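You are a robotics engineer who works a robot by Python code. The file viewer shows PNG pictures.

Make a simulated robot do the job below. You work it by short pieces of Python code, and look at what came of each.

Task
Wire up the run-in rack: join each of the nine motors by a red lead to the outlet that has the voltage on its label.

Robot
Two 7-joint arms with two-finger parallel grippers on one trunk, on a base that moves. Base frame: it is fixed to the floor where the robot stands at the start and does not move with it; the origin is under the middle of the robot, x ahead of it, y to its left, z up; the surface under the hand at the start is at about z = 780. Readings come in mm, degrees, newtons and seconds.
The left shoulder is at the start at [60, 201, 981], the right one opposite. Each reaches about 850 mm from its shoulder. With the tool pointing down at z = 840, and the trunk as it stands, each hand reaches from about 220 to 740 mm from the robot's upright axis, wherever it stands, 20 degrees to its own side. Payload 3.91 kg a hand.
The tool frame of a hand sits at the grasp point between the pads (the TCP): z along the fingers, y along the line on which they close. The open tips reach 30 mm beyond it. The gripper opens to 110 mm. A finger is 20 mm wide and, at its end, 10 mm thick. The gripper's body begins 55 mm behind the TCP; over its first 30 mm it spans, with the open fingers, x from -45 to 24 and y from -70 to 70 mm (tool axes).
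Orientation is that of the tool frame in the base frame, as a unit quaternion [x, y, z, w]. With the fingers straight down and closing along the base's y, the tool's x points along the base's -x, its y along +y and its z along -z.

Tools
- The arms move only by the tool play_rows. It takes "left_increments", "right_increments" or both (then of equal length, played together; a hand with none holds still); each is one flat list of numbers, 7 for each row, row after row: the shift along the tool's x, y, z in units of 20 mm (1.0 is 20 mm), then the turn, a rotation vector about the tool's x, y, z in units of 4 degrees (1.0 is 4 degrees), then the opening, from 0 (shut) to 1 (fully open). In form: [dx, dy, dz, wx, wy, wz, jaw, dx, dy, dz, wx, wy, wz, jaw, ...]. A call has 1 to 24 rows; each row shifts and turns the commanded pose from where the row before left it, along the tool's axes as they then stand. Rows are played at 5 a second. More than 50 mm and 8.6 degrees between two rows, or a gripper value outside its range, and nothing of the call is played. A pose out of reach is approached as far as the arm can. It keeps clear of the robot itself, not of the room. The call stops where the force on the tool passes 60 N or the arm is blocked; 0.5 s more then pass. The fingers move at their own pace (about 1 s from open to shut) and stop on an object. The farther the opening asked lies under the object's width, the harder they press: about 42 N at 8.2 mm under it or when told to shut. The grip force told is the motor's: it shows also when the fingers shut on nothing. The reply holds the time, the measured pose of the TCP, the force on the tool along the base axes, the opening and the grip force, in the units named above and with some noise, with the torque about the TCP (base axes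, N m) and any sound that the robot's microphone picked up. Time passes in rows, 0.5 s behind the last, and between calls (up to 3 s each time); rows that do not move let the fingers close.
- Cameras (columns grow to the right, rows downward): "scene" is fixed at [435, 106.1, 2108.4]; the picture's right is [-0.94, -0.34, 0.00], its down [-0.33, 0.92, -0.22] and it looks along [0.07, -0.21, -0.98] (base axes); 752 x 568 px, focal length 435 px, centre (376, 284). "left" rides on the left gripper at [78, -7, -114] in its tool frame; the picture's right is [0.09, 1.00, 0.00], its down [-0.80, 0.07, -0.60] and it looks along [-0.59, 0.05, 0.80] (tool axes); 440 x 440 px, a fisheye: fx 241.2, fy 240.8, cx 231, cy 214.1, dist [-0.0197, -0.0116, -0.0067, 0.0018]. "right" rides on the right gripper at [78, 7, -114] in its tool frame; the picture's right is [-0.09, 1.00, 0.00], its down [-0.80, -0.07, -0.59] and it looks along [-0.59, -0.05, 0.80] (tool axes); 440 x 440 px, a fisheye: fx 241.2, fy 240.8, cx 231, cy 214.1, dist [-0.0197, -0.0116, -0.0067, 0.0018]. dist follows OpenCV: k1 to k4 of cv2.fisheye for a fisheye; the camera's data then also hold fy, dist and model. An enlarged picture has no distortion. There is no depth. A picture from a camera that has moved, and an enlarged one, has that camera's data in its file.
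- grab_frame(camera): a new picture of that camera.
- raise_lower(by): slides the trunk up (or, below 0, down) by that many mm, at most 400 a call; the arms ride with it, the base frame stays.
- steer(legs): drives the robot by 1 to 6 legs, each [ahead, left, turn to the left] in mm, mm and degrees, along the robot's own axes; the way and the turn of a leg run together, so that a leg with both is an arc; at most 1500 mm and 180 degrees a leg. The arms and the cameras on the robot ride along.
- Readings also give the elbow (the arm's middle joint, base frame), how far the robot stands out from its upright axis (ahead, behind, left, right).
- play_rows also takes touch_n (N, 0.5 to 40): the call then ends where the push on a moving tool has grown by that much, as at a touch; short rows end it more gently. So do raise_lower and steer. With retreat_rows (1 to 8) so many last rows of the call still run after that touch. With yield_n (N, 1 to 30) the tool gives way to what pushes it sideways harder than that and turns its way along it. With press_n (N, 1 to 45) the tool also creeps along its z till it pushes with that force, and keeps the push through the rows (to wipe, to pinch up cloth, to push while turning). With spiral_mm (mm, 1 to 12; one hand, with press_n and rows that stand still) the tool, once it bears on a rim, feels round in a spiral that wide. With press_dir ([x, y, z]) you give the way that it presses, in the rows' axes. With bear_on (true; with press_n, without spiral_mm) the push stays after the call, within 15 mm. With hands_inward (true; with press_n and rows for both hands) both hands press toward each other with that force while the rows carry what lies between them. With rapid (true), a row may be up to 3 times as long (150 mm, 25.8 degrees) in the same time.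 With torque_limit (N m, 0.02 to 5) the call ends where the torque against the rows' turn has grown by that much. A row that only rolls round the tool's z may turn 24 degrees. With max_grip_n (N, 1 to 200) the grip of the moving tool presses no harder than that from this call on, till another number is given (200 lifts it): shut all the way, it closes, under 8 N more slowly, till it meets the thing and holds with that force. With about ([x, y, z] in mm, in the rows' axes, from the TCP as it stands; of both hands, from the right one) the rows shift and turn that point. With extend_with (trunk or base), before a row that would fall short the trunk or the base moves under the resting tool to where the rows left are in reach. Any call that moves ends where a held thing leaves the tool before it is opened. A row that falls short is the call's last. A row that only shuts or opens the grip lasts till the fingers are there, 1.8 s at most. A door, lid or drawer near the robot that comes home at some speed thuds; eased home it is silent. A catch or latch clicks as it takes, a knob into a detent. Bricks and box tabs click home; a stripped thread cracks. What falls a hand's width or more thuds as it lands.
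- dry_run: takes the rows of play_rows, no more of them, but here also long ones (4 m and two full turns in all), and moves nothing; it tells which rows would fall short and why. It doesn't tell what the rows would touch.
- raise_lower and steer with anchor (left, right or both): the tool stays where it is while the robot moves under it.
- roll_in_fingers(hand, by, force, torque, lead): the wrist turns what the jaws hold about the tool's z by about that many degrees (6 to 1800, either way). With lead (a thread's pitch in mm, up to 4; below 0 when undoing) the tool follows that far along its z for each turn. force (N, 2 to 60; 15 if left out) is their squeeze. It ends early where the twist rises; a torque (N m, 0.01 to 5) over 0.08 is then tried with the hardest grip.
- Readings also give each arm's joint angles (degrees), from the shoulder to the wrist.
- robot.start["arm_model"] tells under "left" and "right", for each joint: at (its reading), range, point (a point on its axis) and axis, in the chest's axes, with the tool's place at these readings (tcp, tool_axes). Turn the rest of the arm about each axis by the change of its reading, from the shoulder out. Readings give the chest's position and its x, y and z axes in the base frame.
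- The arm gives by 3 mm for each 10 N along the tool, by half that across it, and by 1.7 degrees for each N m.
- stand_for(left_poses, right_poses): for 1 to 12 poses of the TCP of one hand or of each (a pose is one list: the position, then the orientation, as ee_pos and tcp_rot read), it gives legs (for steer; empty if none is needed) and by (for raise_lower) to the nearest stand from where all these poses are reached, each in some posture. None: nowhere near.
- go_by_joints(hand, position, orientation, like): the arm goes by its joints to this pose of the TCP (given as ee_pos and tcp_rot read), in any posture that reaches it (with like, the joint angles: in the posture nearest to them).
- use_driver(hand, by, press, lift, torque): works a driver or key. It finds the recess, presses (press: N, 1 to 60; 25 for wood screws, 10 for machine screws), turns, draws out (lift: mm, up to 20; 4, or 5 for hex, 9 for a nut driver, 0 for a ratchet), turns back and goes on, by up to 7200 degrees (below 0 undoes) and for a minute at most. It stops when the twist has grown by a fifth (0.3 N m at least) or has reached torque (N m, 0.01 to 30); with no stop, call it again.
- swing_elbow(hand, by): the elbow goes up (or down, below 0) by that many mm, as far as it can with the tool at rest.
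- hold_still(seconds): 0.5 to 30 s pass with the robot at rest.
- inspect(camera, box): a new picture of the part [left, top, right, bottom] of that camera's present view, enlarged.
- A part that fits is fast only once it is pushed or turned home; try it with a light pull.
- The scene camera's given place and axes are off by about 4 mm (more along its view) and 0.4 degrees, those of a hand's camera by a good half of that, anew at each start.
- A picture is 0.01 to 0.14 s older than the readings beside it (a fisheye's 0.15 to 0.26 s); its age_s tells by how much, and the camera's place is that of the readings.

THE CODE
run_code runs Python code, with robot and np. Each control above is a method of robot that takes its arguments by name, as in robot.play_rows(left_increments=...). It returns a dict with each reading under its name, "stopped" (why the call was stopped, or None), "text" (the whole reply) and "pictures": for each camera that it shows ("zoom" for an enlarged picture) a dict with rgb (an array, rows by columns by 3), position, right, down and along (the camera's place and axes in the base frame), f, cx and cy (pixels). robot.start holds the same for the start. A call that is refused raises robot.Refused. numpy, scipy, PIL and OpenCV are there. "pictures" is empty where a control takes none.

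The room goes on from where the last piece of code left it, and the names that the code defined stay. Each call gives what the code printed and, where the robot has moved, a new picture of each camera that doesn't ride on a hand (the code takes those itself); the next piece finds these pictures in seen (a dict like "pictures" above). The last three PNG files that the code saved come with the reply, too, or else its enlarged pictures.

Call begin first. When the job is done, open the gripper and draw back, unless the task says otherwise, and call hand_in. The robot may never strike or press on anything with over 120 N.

Request:
begin()

```text
The code runs in /workdir/runs/start0.
time: 0.0
left_ee_pos: [419.7, 150.7, 1127.5]
left_tcp_rot: [0.0, 1.0, 0.0, -0.001]
left_ft_force: [0.5, 0.5, 0.0]
left_moment: [0.0, 0.01, 0.04]
left_opening: 110.1
left_grasp_force: 0.0
left_joint angles: [-19.7, 14.4, 7.1, 78.1, -19.7, 96.6, 26.0]
left_elbow: [139.5, 284.8, 1296.7]
right_ee_pos: [390.3, -214.2, 1164.3]
right_tcp_rot: [0.001, 1.0, 0.0, 0.0]
right_ft_force: [-0.2, -0.4, -0.6]
right_moment: [-0.01, -0.03, 0.03]
right_opening: 110.0
right_grasp_force: 0.0
right_joint angles: [-5.6, 7.1, 16.9, 76.8, -21.1, 103.4, 18.9]
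right_elbow: [101.1, -316.4, 1300.7]
trunk travel left (down, up): [-425.0, 165.0]
robot x, y, heading: [-1.9, -2.2, -0.2]
stands out: [469.0, 287.0, 363.0, 387.0]
chest position: [1.2, 0.3, 980.5]
chest axes: [[1.0, 0.0, -0.0014], [0.0, 1.0, 0.0002], [0.0014, -0.0002, 1.0]]
at 0 s; pictures: scene
```

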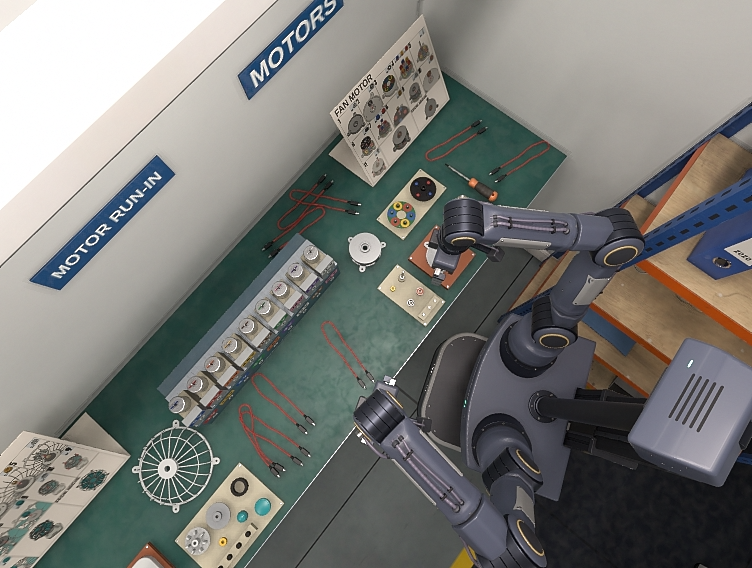

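```python
from PIL import Image
import cv2
def save(p,name):
    Image.fromarray(p['rgb']).save(name)
print(robot.start.keys())
print(robot.start['arm_model'])
r=robot.inspect(camera='scene',box=[140,220,360,440]); save(r['pictures']['zoom'],'a.png')
print({k:v for k,v in r['pictures']['zoom'].items() if k!='rgb'}, r['pictures']['zoom']['rgb'].shape)
r=robot.grab_frame(camera='left'); print(r['pictures'].keys()); save(r['pictures']['left'],'b.png')
print({k:v for k,v in r['pictures']['left'].items() if k!='rgb'})
r=robot.grab_frame(camera='right'); save(r['pictures']['right'],'c.png')
print(r.keys())
```

```text
dict_keys(['stopped', 'text', 'time', 'left_ee_pos', 'left_tcp_rot', 'left_ft_force', 'left_moment', 'left_opening', 'left_grasp_force', 'left_joint angles', 'left_elbow', 'right_ee_pos', 'right_tcp_rot', 'right_ft_force', 'right_moment', 'right_opening', 'right_grasp_force', 'right_joint angles', 'right_elbow', 'trunk travel left (down, up)', 'robot x, y, heading', 'stands out', 'chest position', 'chest axes', 'pictures', 'arm_model'])
{'left': {'at': [-19.7, 14.36, 7.1, 78.12, -19.74, 96.57, 25.99], 'range': [[-129.0, 129.0], [-84.0, 118.0], [-147.0, 147.0], [2.0, 152.0], [-164.0, 164.0], [-115.0, 115.0], [-172.0, 172.0]], 'point': [[58.8, 146.4, -150.9], [58.6, 201.6, 0.3], [82.1, 227.3, 95.5], [137.1, 287.4, 317.7], [226.2, 243.9, 329.3], [415.6, 151.6, 353.9], [415.7, 151.6, 283.9]], 'axis': [[-0.0013, 0.3431, 0.9393], [0.3376, 0.8843, -0.3225], [-0.2321, -0.2538, -0.939], [0.4477, 0.8291, -0.3348], [-0.8928, 0.4352, -0.1162], [0.4381, 0.8989, 0.0007], [-0.0018, 0.0001, 1.0]], 'slides': [False, False, False, False, False, False, False], 'tcp': [416.0, 151.5, 148.9], 'tool_axes': [[-1.0, 0.0, -0.0018], [0.0, 1.0, -0.0001], [0.0018, -0.0001, -1.0]]}, 'right':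 {'at': [-5.61, 7.09, 16.91, 76.84, -21.13, 103.41, 18.93], 'range': [[-129.0, 129.0], [-84.0, 118.0], [-147.0, 147.0], [2.0, 152.0], [-164.0, 164.0], [-115.0, 115.0], [-172.0, 172.0]], 'point': [[58.8, -146.1, -150.9], [58.6, -201.3, 0.3], [70.9, -234.6, 95.3], [99.7, -312.4, 316.9], [191.5, -281.0, 340.3], [386.7, -214.3, 389.9], [386.9, -214.3, 319.9]], 'axis': [[0.0013, 0.3428, -0.9394], [-0.0983, 0.9349, 0.341], [0.1215, -0.3288, 0.9366], [-0.3813, 0.8557, 0.3499], [0.92, 0.3142, 0.2341], [-0.3231, 0.9464, -0.0007], [0.0023, 0.0001, -1.0]], 'slides': [False, False, False, False, False, False, False], 'tcp': [387.2, -214.3, 184.9], 'tool_axes': [[-1.0, 0.0015, -0.0023], [0.0015, 1.0, 0.0001], [0.0023, 0.0001, -1.0]]}}
{'position': array([ 435. ,  106.1, 2108.4]), 'right': array([-0.9415, -0.337 ,  0.    ]), 'down': array([-0.3287,  0.9183, -0.2208]), 'along': array([ 0.0744, -0.2079, -0.9753]), 'f': 1123.5, 'cx': 701.3, 'cy': 165.2, 'age_s': 0.132} (568, 752, 3)
dict_keys(['left'])
{'position': array([ 341.7,  146.2, 1242.4]), 'right': array([-0.0876,  0.9961, -0.0013]), 'down': array([0.8007, 0.0712, 0.5948]), 'along': array([ 0.5927,  0.0511, -0.8039]), 'f': 241.2, 'cx': 231.0, 'cy': 214.1, 'fy': 240.8, 'dist': array([-0.0197, -0.0116, -0.0067,  0.0018]), 'model': 'fisheye', 'age_s': 0.175}
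dict_keys(['stopped', 'text', 'taken', 'pictures'])
at 0 s; pictures: a.png, b.png, c.png
```

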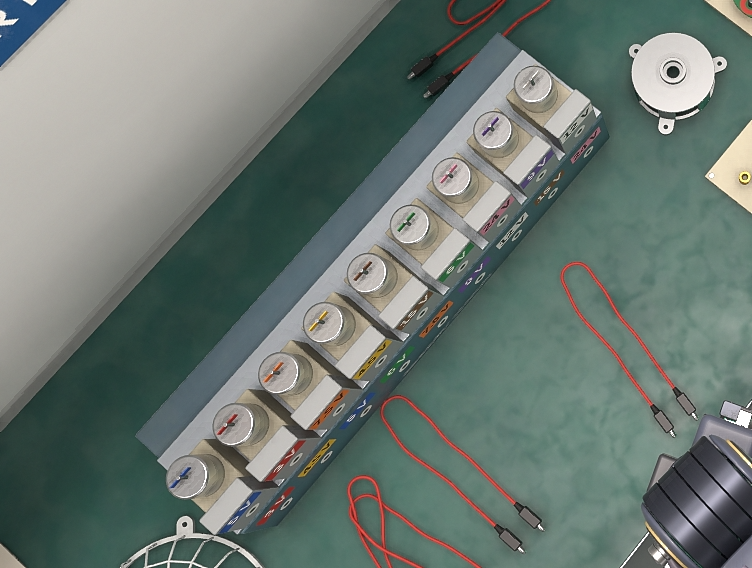

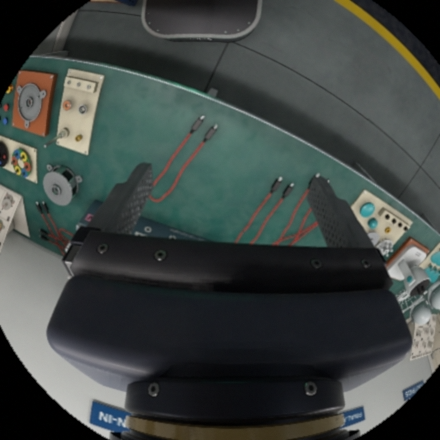

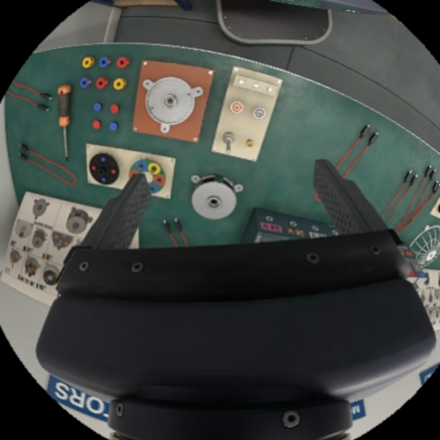

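```python
r=robot.inspect(camera='scene',box=[220,310,400,490]); save(r['pictures']['zoom'],'a.png')
r=robot.inspect(camera='scene',box=[240,150,400,280]); save(r['pictures']['zoom'],'b.png')
r=robot.inspect(camera='scene',box=[400,90,580,230]); save(r['pictures']['zoom'],'c.png')
```

```text
at 0 s; pictures: a.png, b.png, c.png
```

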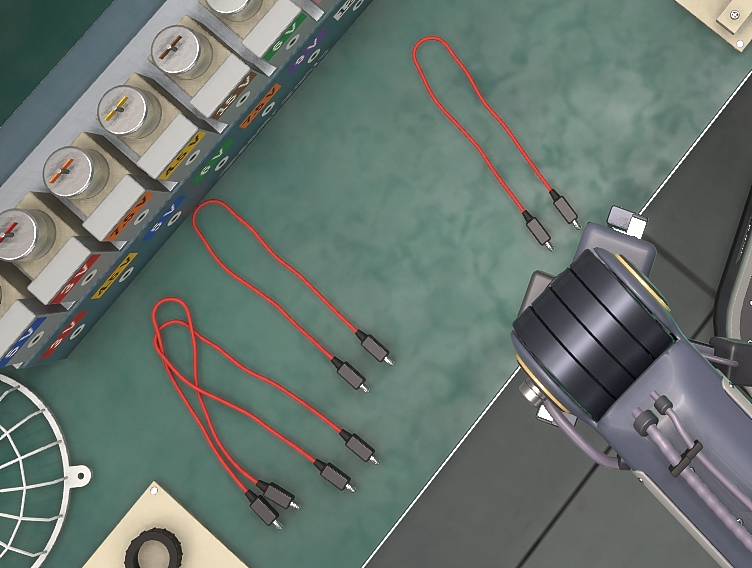

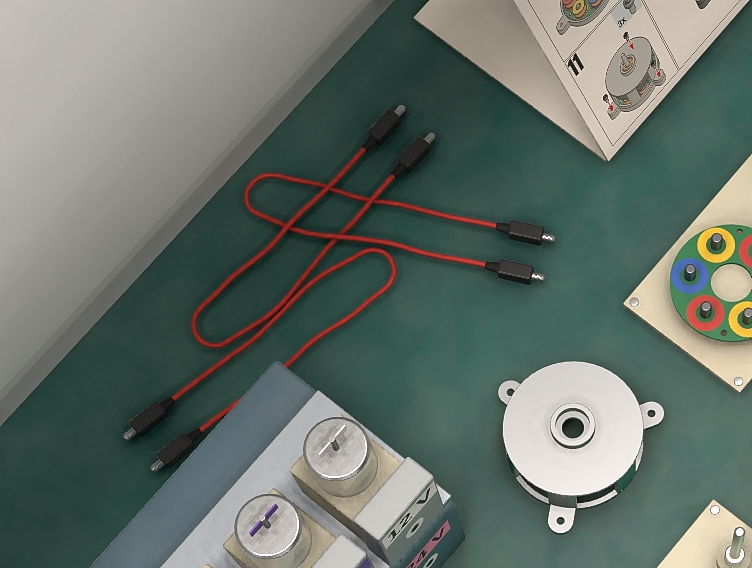

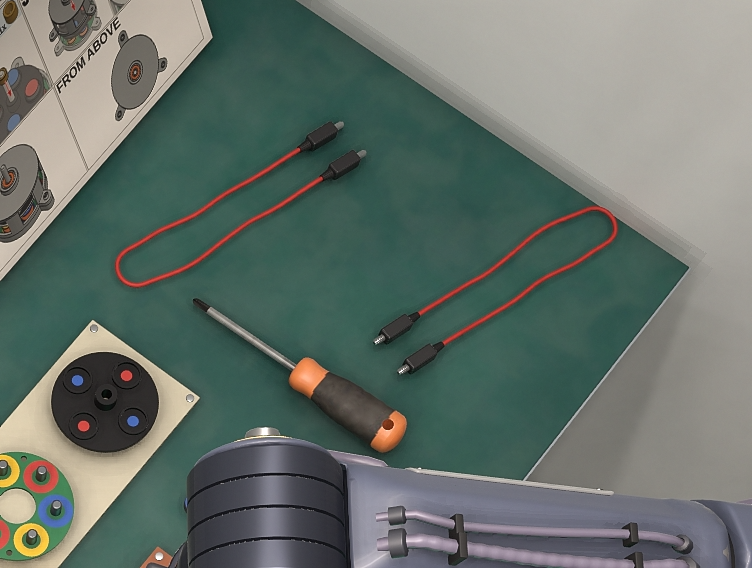

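```python
from scipy.spatial.transform import Rotation as R
np.set_printoptions(precision=1,suppress=True,linewidth=150)
def ray(p,u,v):
    if p.get('model')=='fisheye':
        K=np.array([[p['f'],0,p['cx']],[0,p['fy'],p['cy']],[0,0,1.]])
        x=(u-p['cx'])/p['f']; y=(v-p['cy'])/p['fy']; td=np.hypot(x,y); k=p['dist']; th=td
        for _ in range(20):
            f=th*(1+k[0]*th**2+k[1]*th**4+k[2]*th**6+k[3]*th**8)-td
            th-=f/(1+3*k[0]*th**2+5*k[1]*th**4+7*k[2]*th**6+9*k[3]*th**8)
        s=np.sin(th)/max(td,1e-9); c=np.array([x*s,y*s,np.cos(th)])
    else:
        c=np.array([(u-p['cx'])/p['f'],(v-p['cy'])/p.get('fy',p['f']),1.])
    d=c[0]*np.array(p['right'])+c[1]*np.array(p['down'])+c[2]*np.array(p['along'])
    return np.array(p['position'],float),d/np.linalg.norm(d)
def onz(p,u,v,z=780):
    o,d=ray(p,u,v); return o+d*(z-o[2])/d[2]
def proj(p,X):
    X=np.array(X,float)-np.array(p['position']); c=np.array([X@p['right'],X@p['down'],X@p['along']])
    if p.get('model')=='fisheye':
        r=np.hypot(c[0],c[1]); th=np.arctan2(r,c[2]); k=p['dist']
        td=th*(1+k[0]*th**2+k[1]*th**4+k[2]*th**6+k[3]*th**8)
        return np.array([p['cx']+p['f']*td*c[0]/r,p['cy']+p['fy']*td*c[1]/r])
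    return np.array([p['cx']+p['f']*c[0]/c[2],p['cy']+p.get('fy',p['f'])*c[1]/c[2]])
S=robot.grab_frame(camera='scene')['pictures']['scene']
for n,uv in dict(edge1=(238,568),edge2=(566,157),edge3=(400,368),back_r=(445,75),back1=(240,237),rack_fl=(205,428),rack_fr=(340,272),rack_bl=(158,388),rack_br=(297,233),l1a=(362,383),l1b=(371,377),l2=(305,428),l3=(298,460),l4=(278,470),l5=(355,205),l6=(325,180),l7=(268,247),l8=(478,125),l9=(495,170),motor=(365,249),poster=(373,186),guard=(170,467)).items():
    print(n,onz(S,*uv))
print(robot.start['text'])
```

```text
edge1 [623.  697.3 780. ]
edge2 [  83.9 -802.5  780. ]
edge3 [381.5  41.8 780. ]
back_r [ 561.8 -967.2  780. ]
back1 [ 999.2 -175.6  780. ]
rack_fl [860.2 395.5 780. ]
rack_fr [ 656.1 -175.3  780. ]
rack_bl [1039.   339.1  780. ]
rack_br [ 832.1 -249.8  780. ]
l1a [473.7 121.4 780. ]
l1b [454.5  96.  780. ]
l2 [586.1 297.3 780. ]
l3 [572.5 385.4 780. ]
l4 [616.2 429.6 780. ]
l5 [ 690.  -402.9  780. ]
l6 [ 814.1 -452.4  780. ]
l7 [ 901.6 -174.9  780. ]
l8 [ 396.1 -818.1  780. ]
l9 [ 294.6 -676.6  780. ]
motor [ 607.9 -273.   780. ]
poster [ 657.3 -485.7  780. ]
guard [909.9 526.2 780. ]
time: 0.0
left_ee_pos: [419.7, 150.7, 1127.5]
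left_tcp_rot: [0.0, 1.0, 0.0, -0.001]
left_ft_force: [0.5, 0.5, 0.0]
left_moment: [0.0, 0.01, 0.04]
left_opening: 110.1
left_grasp_force: 0.0
left_joint angles: [-19.7, 14.4, 7.1, 78.1, -19.7, 96.6, 26.0]
left_elbow: [139.5, 284.8, 1296.7]
right_ee_pos: [390.3, -214.2, 1164.3]
right_tcp_rot: [0.001, 1.0, 0.0, 0.0]
right_ft_force: [-0.2, -0.4, -0.6]
right_moment: [-0.01, -0.03, 0.03]
right_opening: 110.0
right_grasp_force: 0.0
right_joint angles: [-5.6, 7.1, 16.9, 76.8, -21.1, 103.4, 18.9]
right_elbow: [101.1, -316.4, 1300.7]
trunk travel left (down, up): [-425.0, 165.0]
robot x, y, heading: [-1.9, -2.2, -0.2]
stands out: [469.0, 287.0, 363.0, 387.0]
chest position: [1.2, 0.3, 980.5]
chest axes: [[1.0, 0.0, -0.0014], [0.0, 1.0, 0.0002], [0.0014, -0.0002, 1.0]]
at 0 s; pictures: none, as the robot has not moved
```

```python
A0=np.radians(-19.8)
Uh=np.array([np.cos(A0),np.sin(A0),0]); Vh=np.array([-np.sin(A0),np.cos(A0),0]); Zh=np.array([0,0,1.])
def W(u,v,z): return u*Uh+v*Vh+z*Zh
def B(X): X=np.array(X,float); return np.array([X@Uh,X@Vh,X[2]])
r=robot.inspect(camera='scene',box=[400,120,752,568]); save(r['pictures']['zoom'],'a.png')
r=robot.inspect(camera='right',box=[0,0,440,260]); save(r['pictures']['zoom'],'b.png')
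r=robot.inspect(camera='left',box=[100,0,400,260]); save(r['pictures']['zoom'],'c.png')
for n,uv,z in [('shelf_low',(515,305),150),('shelf_low',(515,305),0),('shelf2',(640,262),900),('shelf2',(640,262),1200),('base_front',(425,410),250),('base_front',(425,410),100)]:
    print(n,z,B(onz(S,*uv,z)))
```

```text
shelf_low 150 [ 103.2 -422.6  150. ]
shelf_low 0 [  82.6 -473.9    0. ]
shelf2 900 [   1.9 -497.6  900. ]
shelf2 1200 [  94.1 -312.7 1200. ]
base_front 250 [147.9 204.1 250. ]
base_front 100 [129.7 200.6 100. ]
at 0 s; pictures: a.png, b.png, c.png
```

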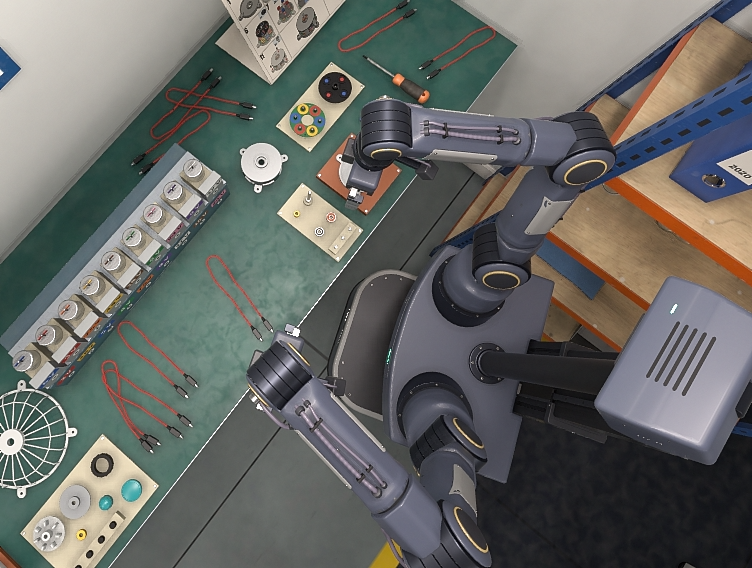

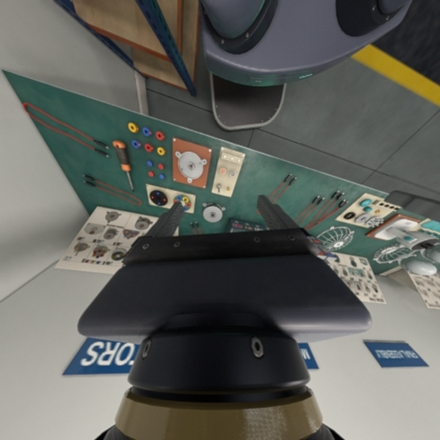

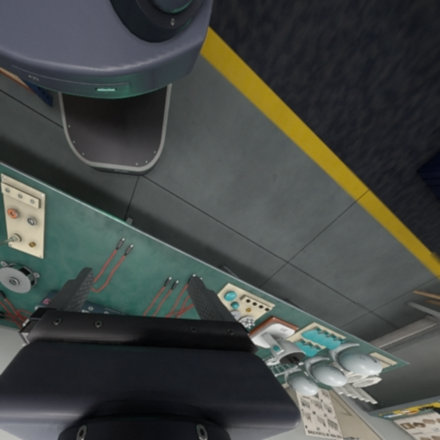

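```python
ST={}
def upd(r):
    for k,v in r.items():
        if k not in('pictures','text'): ST[k]=v
    return r
upd(robot.start)
def pos(h): return np.array(ST[h+'_ee_pos'],float)
def rot(h): return R.from_quat(ST[h+'_tcp_rot'])
def ori(tilt=0,yaw=0,roll=0):
    # yaw relative to the bench normal (deg, + left); tilt from vertical toward forward; roll about tool z
    a=A0+np.radians(yaw); f=np.array([np.cos(a),np.sin(a),0]); y=np.array([-np.sin(a),np.cos(a),0]); t=np.radians(tilt)
    z=np.sin(t)*f-np.cos(t)*Zh; x=np.cross(y,z)
    return R.from_matrix(np.c_[x,y,z])*R.from_euler('z',roll,degrees=True)
JAW={'left':1.0,'right':1.0}
def mkrows(p0,R0,p1,R1,jaw,step=35,astep=7,ease=True,n=None):
    d=np.array(p1)-p0; rv=(R0.inv()*R1).as_rotvec()
    if n is None: n=int(max(1,np.ceil(max(np.linalg.norm(d)/step,np.degrees(np.linalg.norm(rv))/astep))))
    s=np.linspace(0,1,n+1)
    if ease and n>=3:
        w=np.r_[0.35,0.7,np.ones(n-1),0.7,0.35]; s=np.r_[0,np.cumsum(w)/w.sum()]
    rows=[]
    for i in range(len(s)-1):
        Ri=R0*R.from_rotvec(rv*s[i]); ds=s[i+1]-s[i]
        rows.append(list(Ri.inv().apply(d*ds)/20)+list(np.degrees(rv*ds)/4)+[jaw])
    return rows
def play(h,rows,**kw):
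    r=None
    for i in range(0,len(rows),24):
        r=upd(robot.play_rows(**{h+'_increments':[float(x) for row in rows[i:i+24] for x in row]},**kw))
        if r['stopped']: print('STOPPED:',r['stopped']); break
    return r
def move(h,p=None,Rt=None,jaw=None,step=35,astep=7,ease=True,n=None,**kw):
    if jaw is not None: JAW[h]=jaw
    p=pos(h) if p is None else np.array(p,float); Rt=rot(h) if Rt is None else Rt
    r=play(h,mkrows(pos(h),rot(h),p,Rt,JAW[h],step,astep,ease,n),**kw)
    e=np.linalg.norm(pos(h)-p); ea=np.degrees((rot(h).inv()*Rt).magnitude())
    if e>3 or ea>1.5: print('  miss',h,round(e,1),'mm',round(ea,1),'deg at',B(pos(h)))
    return r
def dry(h,p,Rt):
    rows=mkrows(pos(h),rot(h),p,Rt,JAW[h],n=8,ease=False)
    return robot.dry_run(**{h+'_increments':[float(x) for row in rows for x in row]})['text']
def base():
    x,y,hd=ST['robot x, y, heading']; return np.r_[B([x,y,0])[:2],hd-np.degrees(A0)]
def drive_to(u,v,hd=0,**kw):
    x,y,h=ST['robot x, y, heading']; T=W(u,v,0); d=T[:2]-[x,y]; a=np.radians(h)
    legs=[[float(d[0]*np.cos(a)+d[1]*np.sin(a)),float(-d[0]*np.sin(a)+d[1]*np.cos(a)),0]]
    t=hd+np.degrees(A0)-h
    if abs(t)>0.7: legs.append([0,0,float(t)])
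    r=upd(robot.steer(legs=legs,**kw)); print('base',base(),r['stopped']); return r
r=drive_to(-30,360); print(r['text'])
```

```text
base [-30.2 365.4   0.1] None
time: 3.3
left_ee_pos: [541.0, 354.3, 1128.3]
left_tcp_rot: [0.173, 0.985, 0.001, -0.001]
left_ft_force: [-0.7, -0.1, -0.1]
left_moment: [0.0, -0.03, -0.02]
left_opening: 110.1
left_grasp_force: 0.0
left_joint angles: [-19.7, 14.5, 7.1, 78.0, -19.8, 96.7, 26.0]
left_elbow: [321.4, 574.9, 1299.6]
right_ee_pos: [388.0, 18.5, 1165.9]
right_tcp_rot: [0.174, 0.985, 0.001, -0.001]
right_ft_force: [-0.6, -0.2, 0.9]
right_moment: [0.02, -0.01, -0.05]
right_opening: 110.0
right_grasp_force: 0.1
right_joint angles: [-5.6, 7.1, 16.9, 76.8, -21.0, 103.4, 18.9]
right_elbow: [83.8, 27.1, 1298.3]
trunk travel left (down, up): [-425.0, 165.0]
robot x, y, heading: [95.3, 354.0, -19.7]
stands out: [470.0, 287.0, 362.0, 387.0]
chest position: [95.0, 353.2, 981.0]
chest axes: [[0.9402, -0.3407, -0.0014], [0.3407, 0.9402, 0.0002], [0.0012, -0.0006, 1.0]]
at 3 s; pictures: scene
```

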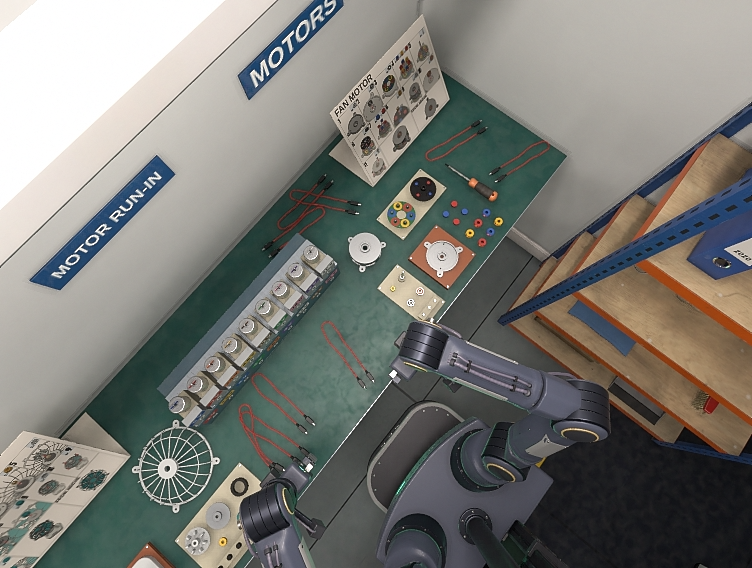

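```python
S0=seen['scene']; save(S0,'ref0.png')
REF={}
for i,b in enumerate([[330,150,520,330],[100,400,300,568],[400,90,580,230]]):
    REF[i]=robot.inspect(camera='scene',box=b)['pictures']['zoom']
print(dry('left',W(540,500,990),ori(50)))
print(dry('right',W(540,220,990),ori(50)))
move('left',W(540,500,990),ori(50)); r=move('right',W(540,220,990),ori(50)); print(r['text'])
def cam(h): return robot.grab_frame(camera=h)['pictures'][h]
def zoom(c,box): return robot.inspect(camera=c,box=[int(round(x)) for x in box])['pictures']['zoom']
save(cam('left'),'b.png'); save(cam('right'),'c.png')
```

```text
every row is in reach
every row is in reach
  miss right 3.3 mm 0.2 deg at [539.  221.8 987.4]
time: 9.2
left_ee_pos: [675.1, 287.3, 990.8]
left_tcp_rot: [0.155, 0.893, -0.074, 0.416]
left_ft_force: [-0.4, 0.3, -0.1]
left_moment: [-0.01, -0.02, -0.02]
left_opening: 110.1
left_grasp_force: 0.1
left_joint angles: [-27.8, 22.9, -12.7, 107.8, -82.3, 21.9, 81.0]
left_elbow: [347.3, 531.9, 1297.7]
right_ee_pos: [582.3, 26.1, 987.4]
right_tcp_rot: [0.157, 0.893, -0.072, 0.416]
right_ft_force: [0.3, -0.3, 0.1]
right_moment: [-0.01, 0.01, 0.0]
right_opening: 110.0
right_grasp_force: 0.0
right_joint angles: [-15.5, 22.6, 0.9, 107.5, -86.5, 25.6, 81.4]
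right_elbow: [176.9, 30.5, 1285.4]
right joints allow a turn about the tool's z of: [90.0, -250.0]
trunk travel left (down, up): [-425.0, 165.0]
robot x, y, heading: [95.3, 354.0, -19.7]
stands out: [602.0, 287.0, 315.0, 344.0]
chest position: [95.5, 353.1, 981.0]
chest axes: [[0.9402, -0.3407, -0.0019], [0.3407, 0.9402, 0.0001], [0.0017, -0.0007, 1.0]]
at 9 s; pictures: scene, ref0.png, b.png, c.png
```

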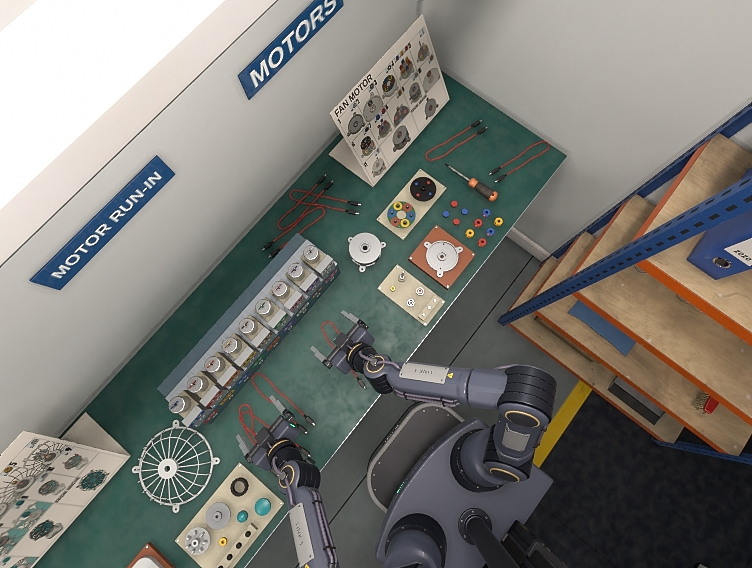

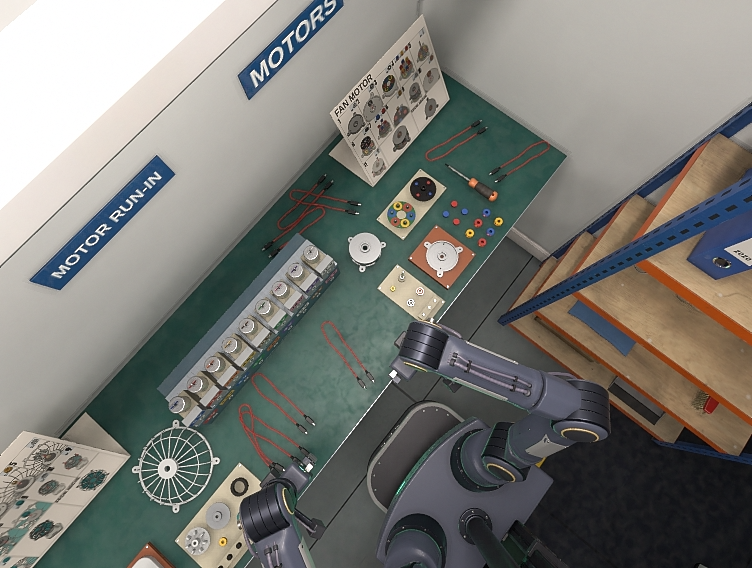

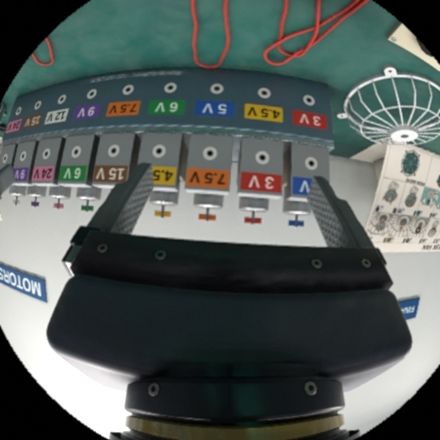

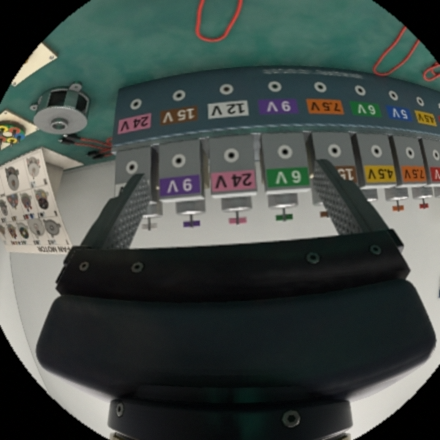

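```python
def up(p,k=2,rot180=True):
    im=p['rgb']
    im=cv2.resize(im,None,fx=k,fy=k,interpolation=cv2.INTER_CUBIC)
    return im[::-1,::-1].copy() if rot180 else im
def sv(im,name): Image.fromarray(im).save(name)
zl=zoom('left',[140,45,340,245]); zr=zoom('right',[110,45,310,245]); zt=zoom('right',[250,30,350,130])
print({k:v for k,v in zl.items() if k!='rgb'})
sv(up(zl),'a.png'); sv(up(zr),'b.png'); sv(up(zt),'c.png')
```

```text
{'position': array([ 543.4,  328. , 1004.9]), 'right': array([ 0.3,  1. , -0.1]), 'down': array([0.1, 0. , 1. ]), 'along': array([ 1. , -0.3, -0.1]), 'f': 392.2, 'cx': 196.0, 'cy': 381.9, 'age_s': 0.19}
at 9 s; pictures: a.png, b.png, c.png
```

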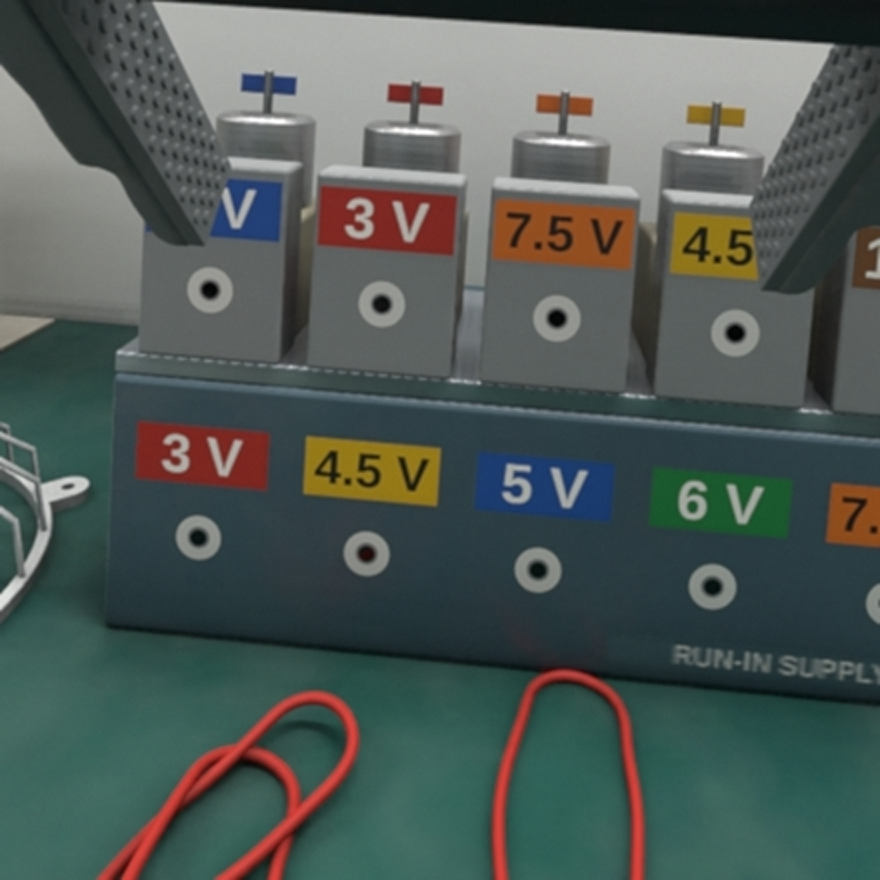

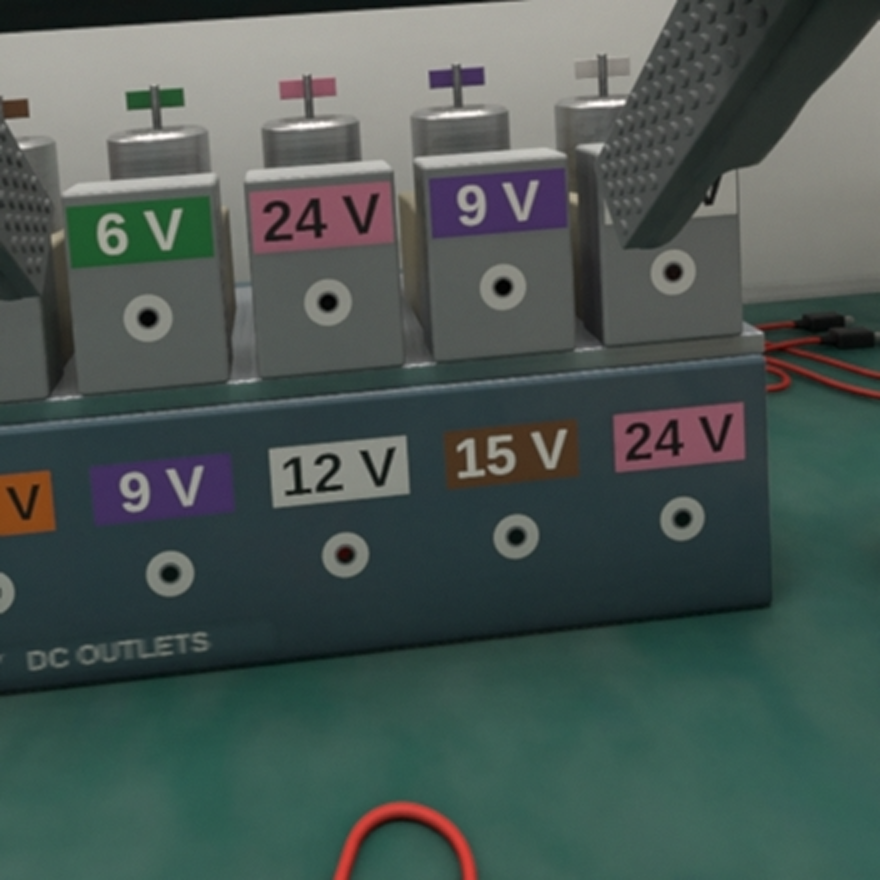

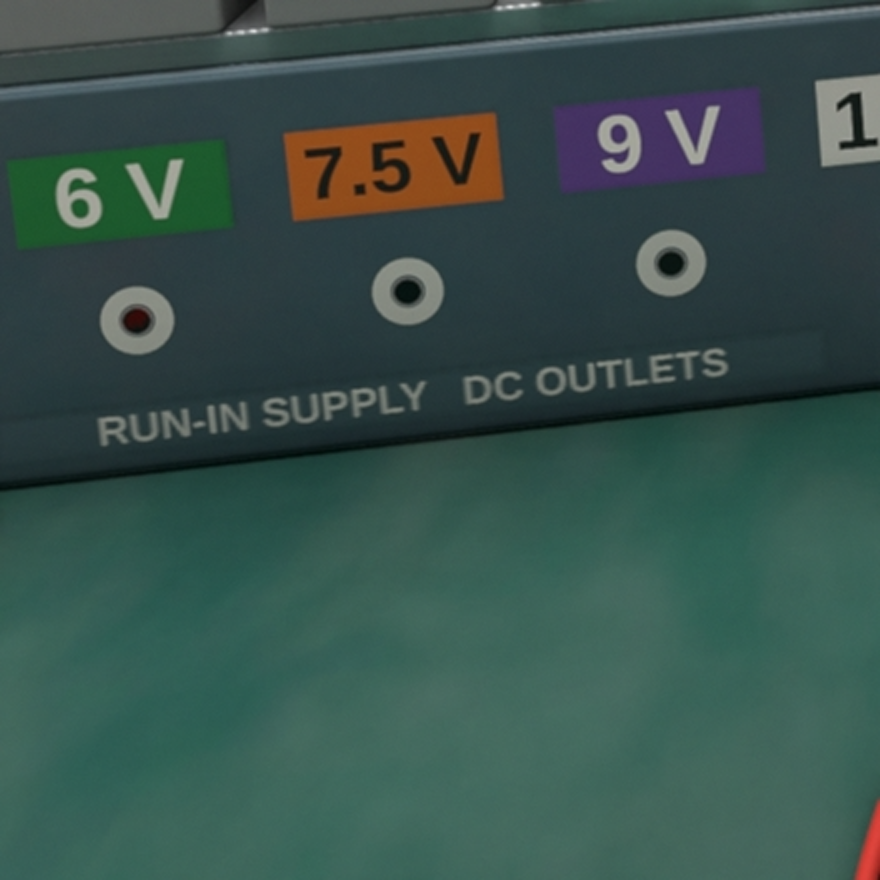

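```python
def un(x,y,k=2,N=440): return ((N*k-1-x+0.5)/k-0.5,(N*k-1-y+0.5)/k-0.5)
def tri(rays):
    A=np.zeros((3,3)); b=np.zeros(3)
    for o,d in rays:
        M=np.eye(3)-np.outer(d,d); A+=M; b+=M@o
    X=np.linalg.solve(A,b); return X,[round(float(np.linalg.norm(np.cross(X-o,d))),1) for o,d in rays]
X,e=tri([ray(zl,*un(712,586)),ray(zt,*un(136,320))]); print(B(X),e)
def onU(p,u,v,U):
    o,d=ray(p,u,v); return o+d*(U-o@Uh)/(d@Uh)
U0=B(X)[0]
for xy in [(198,537),(366,553),(538,569),(712,586),(210,289),(382,303),(557,318),(735,332),(108,625),(860,700),(320,172),(466,178)]: print(xy,B(onU(zl,*un(*xy),U0)), B(onz(zl,*un(*xy))))
for xy in [(170,573),(345,554),(516,536),(682,518),(148,317),(328,302),(502,287),(673,271),(770,603),(10,692)]: print(xy,B(onU(zr,*un(*xy),U0)), B(onz(zr,*un(*xy))))
```

```text
[679.7 412.8 819.6] [1.3, 1.3]
(198, 537) [679.7 604.9 819.8] [739.8 629.  780. ]
(366, 553) [679.7 540.7 820.3] [740.7 551.2 780. ]
(538, 569) [679.7 476.5 820.9] [741.8 472.9 780. ]
(712, 586) [679.7 413.  821.2] [742.4 395.1 780. ]
(210, 289) [679.7 604.8 915.2] [1101.   773.8  780. ]
(382, 303) [679.7 540.5 915.5] [1103.3  613.   780. ]
(557, 318) [679.7 476.6 915.5] [1103.4  452.2  780. ]
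(735, 332) [679.7 413.1 916. ] [1107.1  291.4  780. ]
(108, 625) [679.7 638.3 781.2] [681.3 639.1 780. ]
(860, 700) [679.7 356.5 784. ] [684.7 354.  780. ]
(320, 172) [679.7 566.1 961.8] [1860.   876.4  780. ]
(466, 178) [679.7 512.9 963.8] [1928.3  603.3  780. ]
(170, 573) [679.7 283.5 818.4] [737.3 294.9 780. ]
(345, 554) [679.7 219.1 818.6] [737.7 217.1 780. ]
(516, 536) [679.7 154.7 818.6] [737.7 139.  780. ]
(682, 518) [679.7  90.5 818.8] [738.1  61.2 780. ]
(148, 317) [679.7 283.5 914.1] [1101.1  367.   780. ]
(328, 302) [679.7 218.9 913.8] [1099.2  203.4  780. ]
(502, 287) [679.7 154.7 913.8] [1098.8   41.6  780. ]
(673, 271) [679.7  90.1 914.2] [1102.2 -123.3  780. ]
(770, 603) [679.7  57.2 781.2] [681.2  56.2 780. ]
(10, 692) [679.7 344.6 779.8] [679.4 344.5 780. ]
at 9 s; pictures: none, as the robot has not moved
```

```python
import time
from scipy.optimize import least_squares
from scipy import ndimage as ndi
def projN(p,X):
    X=np.atleast_2d(X)-np.array(p['position']); c=np.stack([X@p['right'],X@p['down'],X@p['along']],-1)
    if p.get('model')=='fisheye':
        r=np.hypot(c[...,0],c[...,1])+1e-9; th=np.arctan2(r,c[...,2]); k=p['dist']
        td=th*(1+k[0]*th**2+k[1]*th**4+k[2]*th**6+k[3]*th**8)
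        return np.stack([p['cx']+p['f']*td*c[...,0]/r,p['cy']+p['fy']*td*c[...,1]/r],-1)
    return np.stack([p['cx']+p['f']*c[...,0]/c[...,2],p['cy']+p.get('fy',p['f'])*c[...,1]/c[...,2]],-1)
def warp(p,C,ex,ey,w,h,s):
    # picture of the plane through C, ex to the right, ey down; w,h in mm; s px/mm
    xs=(np.arange(int(w*s))-(int(w*s)-1)/2)/s; ys=(np.arange(int(h*s))-(int(h*s)-1)/2)/s
    X=C+xs[None,:,None]*ex+ys[:,None,None]*ey
    uv=projN(p,X).astype(np.float32)
    return cv2.remap(p['rgb'],uv[...,0],uv[...,1],cv2.INTER_CUBIC)
SOCK={}
for i in range(9):
    SOCK['o%d'%i]=W(680,605-64.35*i,819.7); SOCK['m%d'%i]=W(680,605-64.35*i,914.7)
def ringfit(p,C,s=8):
    im=warp(p,C,-Vh,-Zh,36,36,s); g=ndi.gaussian_filter(im.astype(float).mean(2),1.0); n=g.shape[0]; c0=(n-1)/2
    yy,xx=np.mgrid[-11*s:11*s+1,-11*s:11*s+1]/s; rr=np.hypot(xx,yy)
    T=np.where(rr<3.2,-1.,np.where(rr<8.5,1.,-0.2)).astype(np.float32)
    m=cv2.matchTemplate(g.astype(np.float32),T,cv2.TM_CCOEFF_NORMED); j,i=np.unravel_index(m.argmax(),m.shape); sc=m.max()
    c=np.array([i+11*s,j+11*s],float)
    an=np.linspace(0,2*np.pi,60,endpoint=False); rs=np.arange(6.5,10.5,0.05)
    for _ in range(2):
        P=ndi.map_coordinates(g,[c[1]+s*np.outer(np.sin(an),rs),c[0]+s*np.outer(np.cos(an),rs)],order=1)
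        D=-np.gradient(ndi.gaussian_filter1d(P,3,axis=1),axis=1); D=np.clip(D-0.5*D.max(1,keepdims=True),0,None)+1e-9
        re=(D*rs).sum(1)/D.sum(1)
        Am=np.c_[np.ones(60),np.cos(an),np.sin(an),np.cos(2*an),np.sin(2*an)]; q=np.linalg.lstsq(Am,re,rcond=None)[0]; c+=s*q[1:3]
    res=np.std(re-Am@q)
    X=C+(-Vh)*(c[0]-c0)/s+(-Zh)*(c[1]-c0)/s
    return X,sc,q[0],res,im
OBS=[]
def collect(h):
    p=cam(h); out=[]
    for k,C in SOCK.items():
        uv=proj(p,C); d=C-p['position']
        if not(25<uv[0]<415 and 20<uv[1]<228) or np.hypot(uv[0]-220,uv[1]-220)>205: continue
        if d@Uh/np.linalg.norm(d)<0.6: continue
        a=max(37,241*30/np.linalg.norm(d))
        box=[max(0,uv[0]-a),max(0,uv[1]-a),min(440,uv[0]+a),min(440,uv[1]+a)]
        z=zoom(h,box); X,sc,rad,res,im=ringfit(z,C)
        if sc>0.6 and res<0.2:
            dd=X-z['position']; dd/=np.linalg.norm(dd); Rc=np.c_[z['right'],z['down'],z['along']]
            Rc0=np.c_[p['right'],p['down'],p['along']]
            OBS.append(dict(h=h,k=k,o=np.array(z['position']),d=dd,Rc=Rc0,view=collect.n)); out.append((k,B(X).round(1).tolist(),round(rad,2),round(res,2)))
    collect.n+=1
    return out
collect.n=0
t=time.time()
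for h in('left','right'):
    for o in collect(h): print(h,o)
print(time.time()-t)
```

```text
left ('o0', [680.0, 605.1, 819.6], np.float64(8.57), np.float64(0.01))
left ('m0', [680.0, 605.2, 915.0], np.float64(8.53), np.float64(0.01))
left ('o1', [680.0, 540.9, 820.1], np.float64(8.54), np.float64(0.01))
left ('m1', [680.0, 541.0, 915.3], np.float64(8.51), np.float64(0.02))
left ('o2', [680.0, 476.7, 820.5], np.float64(8.51), np.float64(0.01))
left ('m2', [680.0, 477.0, 915.6], np.float64(8.48), np.float64(0.01))
left ('o3', [680.0, 413.0, 821.1], np.float64(8.49), np.float64(0.01))
left ('m3', [680.0, 413.2, 915.8], np.float64(8.45), np.float64(0.01))
left ('o4', [680.0, 349.5, 821.5], np.float64(8.47), np.float64(0.01))
left ('m4', [680.0, 349.6, 916.0], np.float64(8.42), np.float64(0.01))
left ('o5', [680.0, 286.2, 821.9], np.float64(8.48), np.float64(0.02))
left ('m5', [680.0, 286.4, 916.2], np.float64(8.4), np.float64(0.01))
left ('o6', [680.0, 223.1, 822.2], np.float64(8.56), np.float64(0.03))
left ('m6', [680.0, 223.6, 916.5], np.float64(8.4), np.float64(0.02))
right ('m2', [680.0, 478.7, 913.7], np.float64(8.64), np.float64(0.01))
right ('o3', [680.0, 413.3, 817.9], np.float64(8.64), np.float64(0.01))
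right ('m3', [680.0, 413.6, 913.8], np.float64(8.62), np.float64(0.02))
right ('o4', [680.0, 348.5, 818.1], np.float64(8.61), np.float64(0.02))
right ('m4', [680.0, 348.6, 913.9], np.float64(8.6), np.float64(0.01))
right ('o5', [680.0, 283.7, 818.1], np.float64(8.58), np.float64(0.02))
right ('m5', [680.0, 283.8, 913.8], np.float64(8.57), np.float64(0.01))
right ('o6', [680.0, 219.1, 818.3], np.float64(8.56), np.float64(0.01))
right ('m6', [680.0, 219.2, 914.0], np.float64(8.56), np.float64(0.02))
right ('o7', [680.0, 154.7, 818.4], np.float64(8.55), np.float64(0.01))
right ('m7', [680.0, 154.6, 914.0], np.float64(8.54), np.float64(0.02))
right ('o8', [680.0, 90.5, 818.7], np.float64(8.55), np.float64(0.01))
right ('m8', [680.0, 90.1, 914.0], np.float64(8.53), np.float64(0.01))
23.573490619659424
at 9 s; pictures: 053_zoom.png, 054_zoom.png, 055_zoom.png
```

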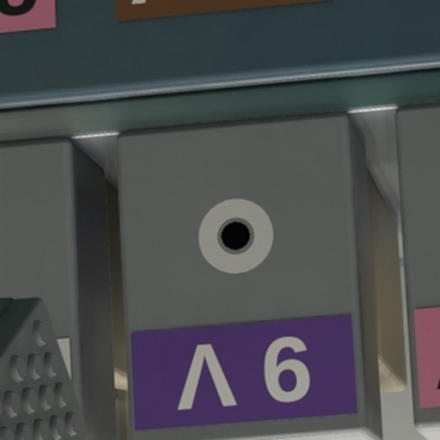

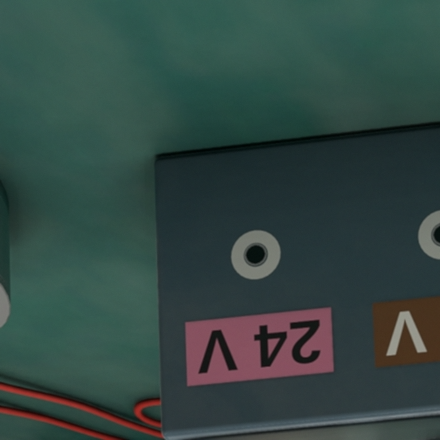

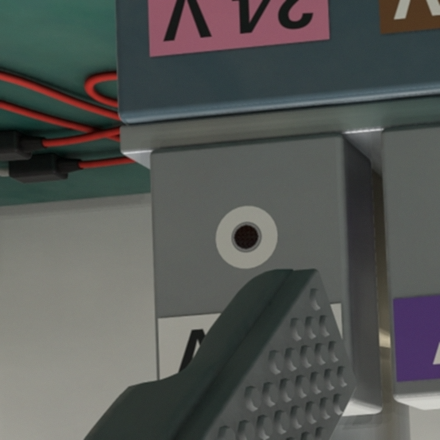

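```python
views={'left':[(W(600,450,920),ori(50,0,0)),(W(580,480,960),ori(60,-25,25)),(W(570,520,960),ori(60,20,-30)),(W(560,480,1020),ori(60,0,-70)),(W(540,520,1000),ori(55,0,50))],
 'right':[(W(600,220,920),ori(50,0,0)),(W(580,200,960),ori(60,25,-25)),(W(570,170,960),ori(60,-20,30)),(W(560,200,1020),ori(60,0,70)),(W(540,180,1000),ori(55,0,-50))]}
for h in views:
    for p,Rt in views[h]:
        d=dry(h,p,Rt)
        if 'every row' not in d: print(h,d); continue
        move(h,p,Rt); upd(robot.hold_still(seconds=0.5)); o=collect(h); print(h,len(o),[x[0] for x in o],ST[h+'_joint angles'])
    move(h,W(520,520 if h=='left' else 180,1000),ori(50))
save(cam('left'),'b.png')
```

```text
left 12 ['o0', 'm0', 'o1', 'o2', 'm2', 'o3', 'm3', 'o4', 'o5', 'm5', 'o6', 'm6'] [-27.9, 41.6, -14.2, 96.5, -96.4, 19.5, 100.4]
left 7 ['m1', 'o2', 'm2', 'o3', 'm3', 'o4', 'm4'] [10.4, 31.3, 21.3, 104.4, -155.4, 8.2, 96.3]
left 7 ['o0', 'm0', 'o1', 'm1', 'o2', 'm2', 'm3'] [9.4, 40.7, 38.4, 105.0, -117.3, 64.8, 139.2]
left 7 ['m0', 'o1', 'm1', 'o2', 'm2', 'o3', 'm3'] [18.0, 33.0, 50.6, 106.8, -112.4, 49.1, 160.9]
left 10 ['o0', 'm0', 'o1', 'm1', 'o2', 'm2', 'o3', 'm3', 'o4', 'm4'] [13.2, 23.5, 34.7, 110.4, -103.3, 35.6, 39.0]
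right 10 ['o3', 'm3', 'o4', 'o5', 'm5', 'o6', 'm6', 'o7', 'm7', 'o8'] [-12.4, 36.4, -1.7, 99.1, -102.9, 21.1, 96.3]
right 9 ['o4', 'm4', 'o5', 'm5', 'o6', 'm6', 'o7', 'm7', 'm8'] [25.8, 31.1, 32.3, 104.4, -156.4, 4.1, 89.6]
right 6 ['o6', 'm6', 'o7', 'm7', 'o8', 'm8'] [25.9, 45.0, 55.2, 106.9, -123.9, 69.7, 132.1]
right 8 ['o5', 'm5', 'o6', 'm6', 'o7', 'm7', 'o8', 'm8'] [37.6, 40.6, 71.4, 108.2, -116.0, 54.8, 150.0]
right 9 ['m4', 'o5', 'm5', 'o6', 'm6', 'o7', 'm7', 'o8', 'm8'] [32.3, 27.3, 54.3, 110.8, -105.8, 39.5, 32.7]
at 49 s; pictures: scene, b.png
```

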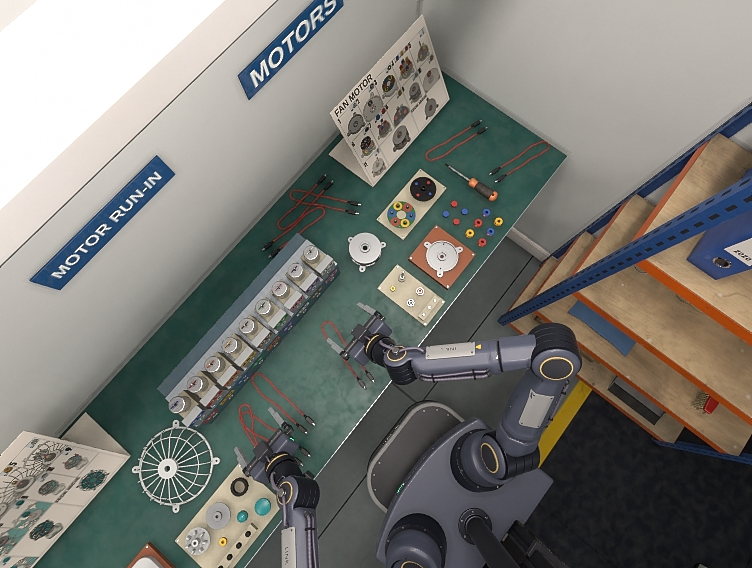

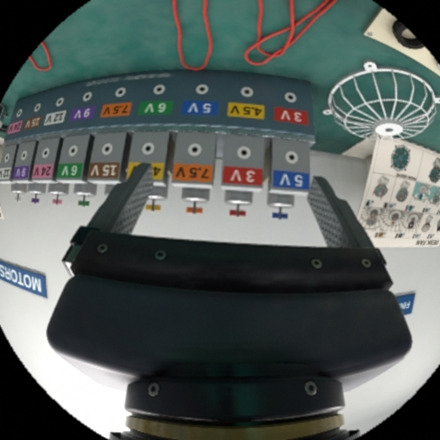

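```python
def sockmodel(q,k):
    U,V,yaw,pit,z0,z1,du=q; i=int(k[1]); a=np.radians(yaw); e=-Vh*np.cos(a)+Uh*np.sin(a)
    return W(U+(du if k[0]=='m' else 0),V,z0 if k[0]=='o' else z1)+e*pit*(i-4)
def resid(x,prior=True):
    out=[]
    for o in OBS:
        c=x[7:13] if o['h']=='left' else x[13:19]
        oo=o['o']+o['Rc']@c[:3]; dd=R.from_rotvec(o['Rc']@np.radians(c[3:])).apply(o['d'])
        e=sockmodel(x[:7],o['k'])-oo; out+=list(e-dd*(e@dd))
    if prior: out+=list(x[7:10]*0.15)+list(x[13:16]*0.15)
    return np.array(out)
x0=np.r_[680,347.6,0,64.35,819.7,914.7,0,np.zeros(12)]
sol=least_squares(resid,x0); np.set_printoptions(precision=2); print(sol.x[:7],sol.x[7:13],sol.x[13:])
e=resid(sol.x,False).reshape(-1,3); print(np.sqrt((e**2).sum(1).mean()))
for v in range(collect.n):
    m=[i for i,o in enumerate(OBS) if o['view']==v]; print(v,B(e[m].mean(0)),e[m].std(0))
```

```text
[682.59 347.96   0.79  64.25 818.35 913.66  -0.11] [-1.27 -2.17 -0.79 -0.15  0.24  0.01] [-0.97 -1.21  6.42 -0.17  0.37 -0.15]
0.7535655090021743
0 [-0.05 -0.16 -0.03] [0.08 0.07 0.05]
1 [-0.37  0.27 -0.3 ] [0.16 0.39 0.25]
2 [0.45 0.63 0.25] [0.42 0.32 0.27]
3 [-0.54 -0.02 -1.03] [0.34 0.32 0.4 ]
4 [-0.08 -0.4  -0.2 ] [0.2  0.43 0.23]
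5 [ 0.18 -0.16  0.23] [0.08 0.23 0.07]
6 [ 0.12 -0.16  0.57] [0.27 0.28 0.24]
7 [-0.03  0.23  0.06] [0.12 0.12 0.1 ]
8 [-0.2   0.43 -0.37] [0.16 0.32 0.25]
9 [ 0.05  0.   -0.1 ] [0.23 0.28 0.32]
10 [-0.18 -0.68  0.01] [0.11 0.26 0.08]
11 [ 0.57 -0.43  0.65] [0.21 0.25 0.11]
at 49 s; pictures: none, as the robot has not moved
```

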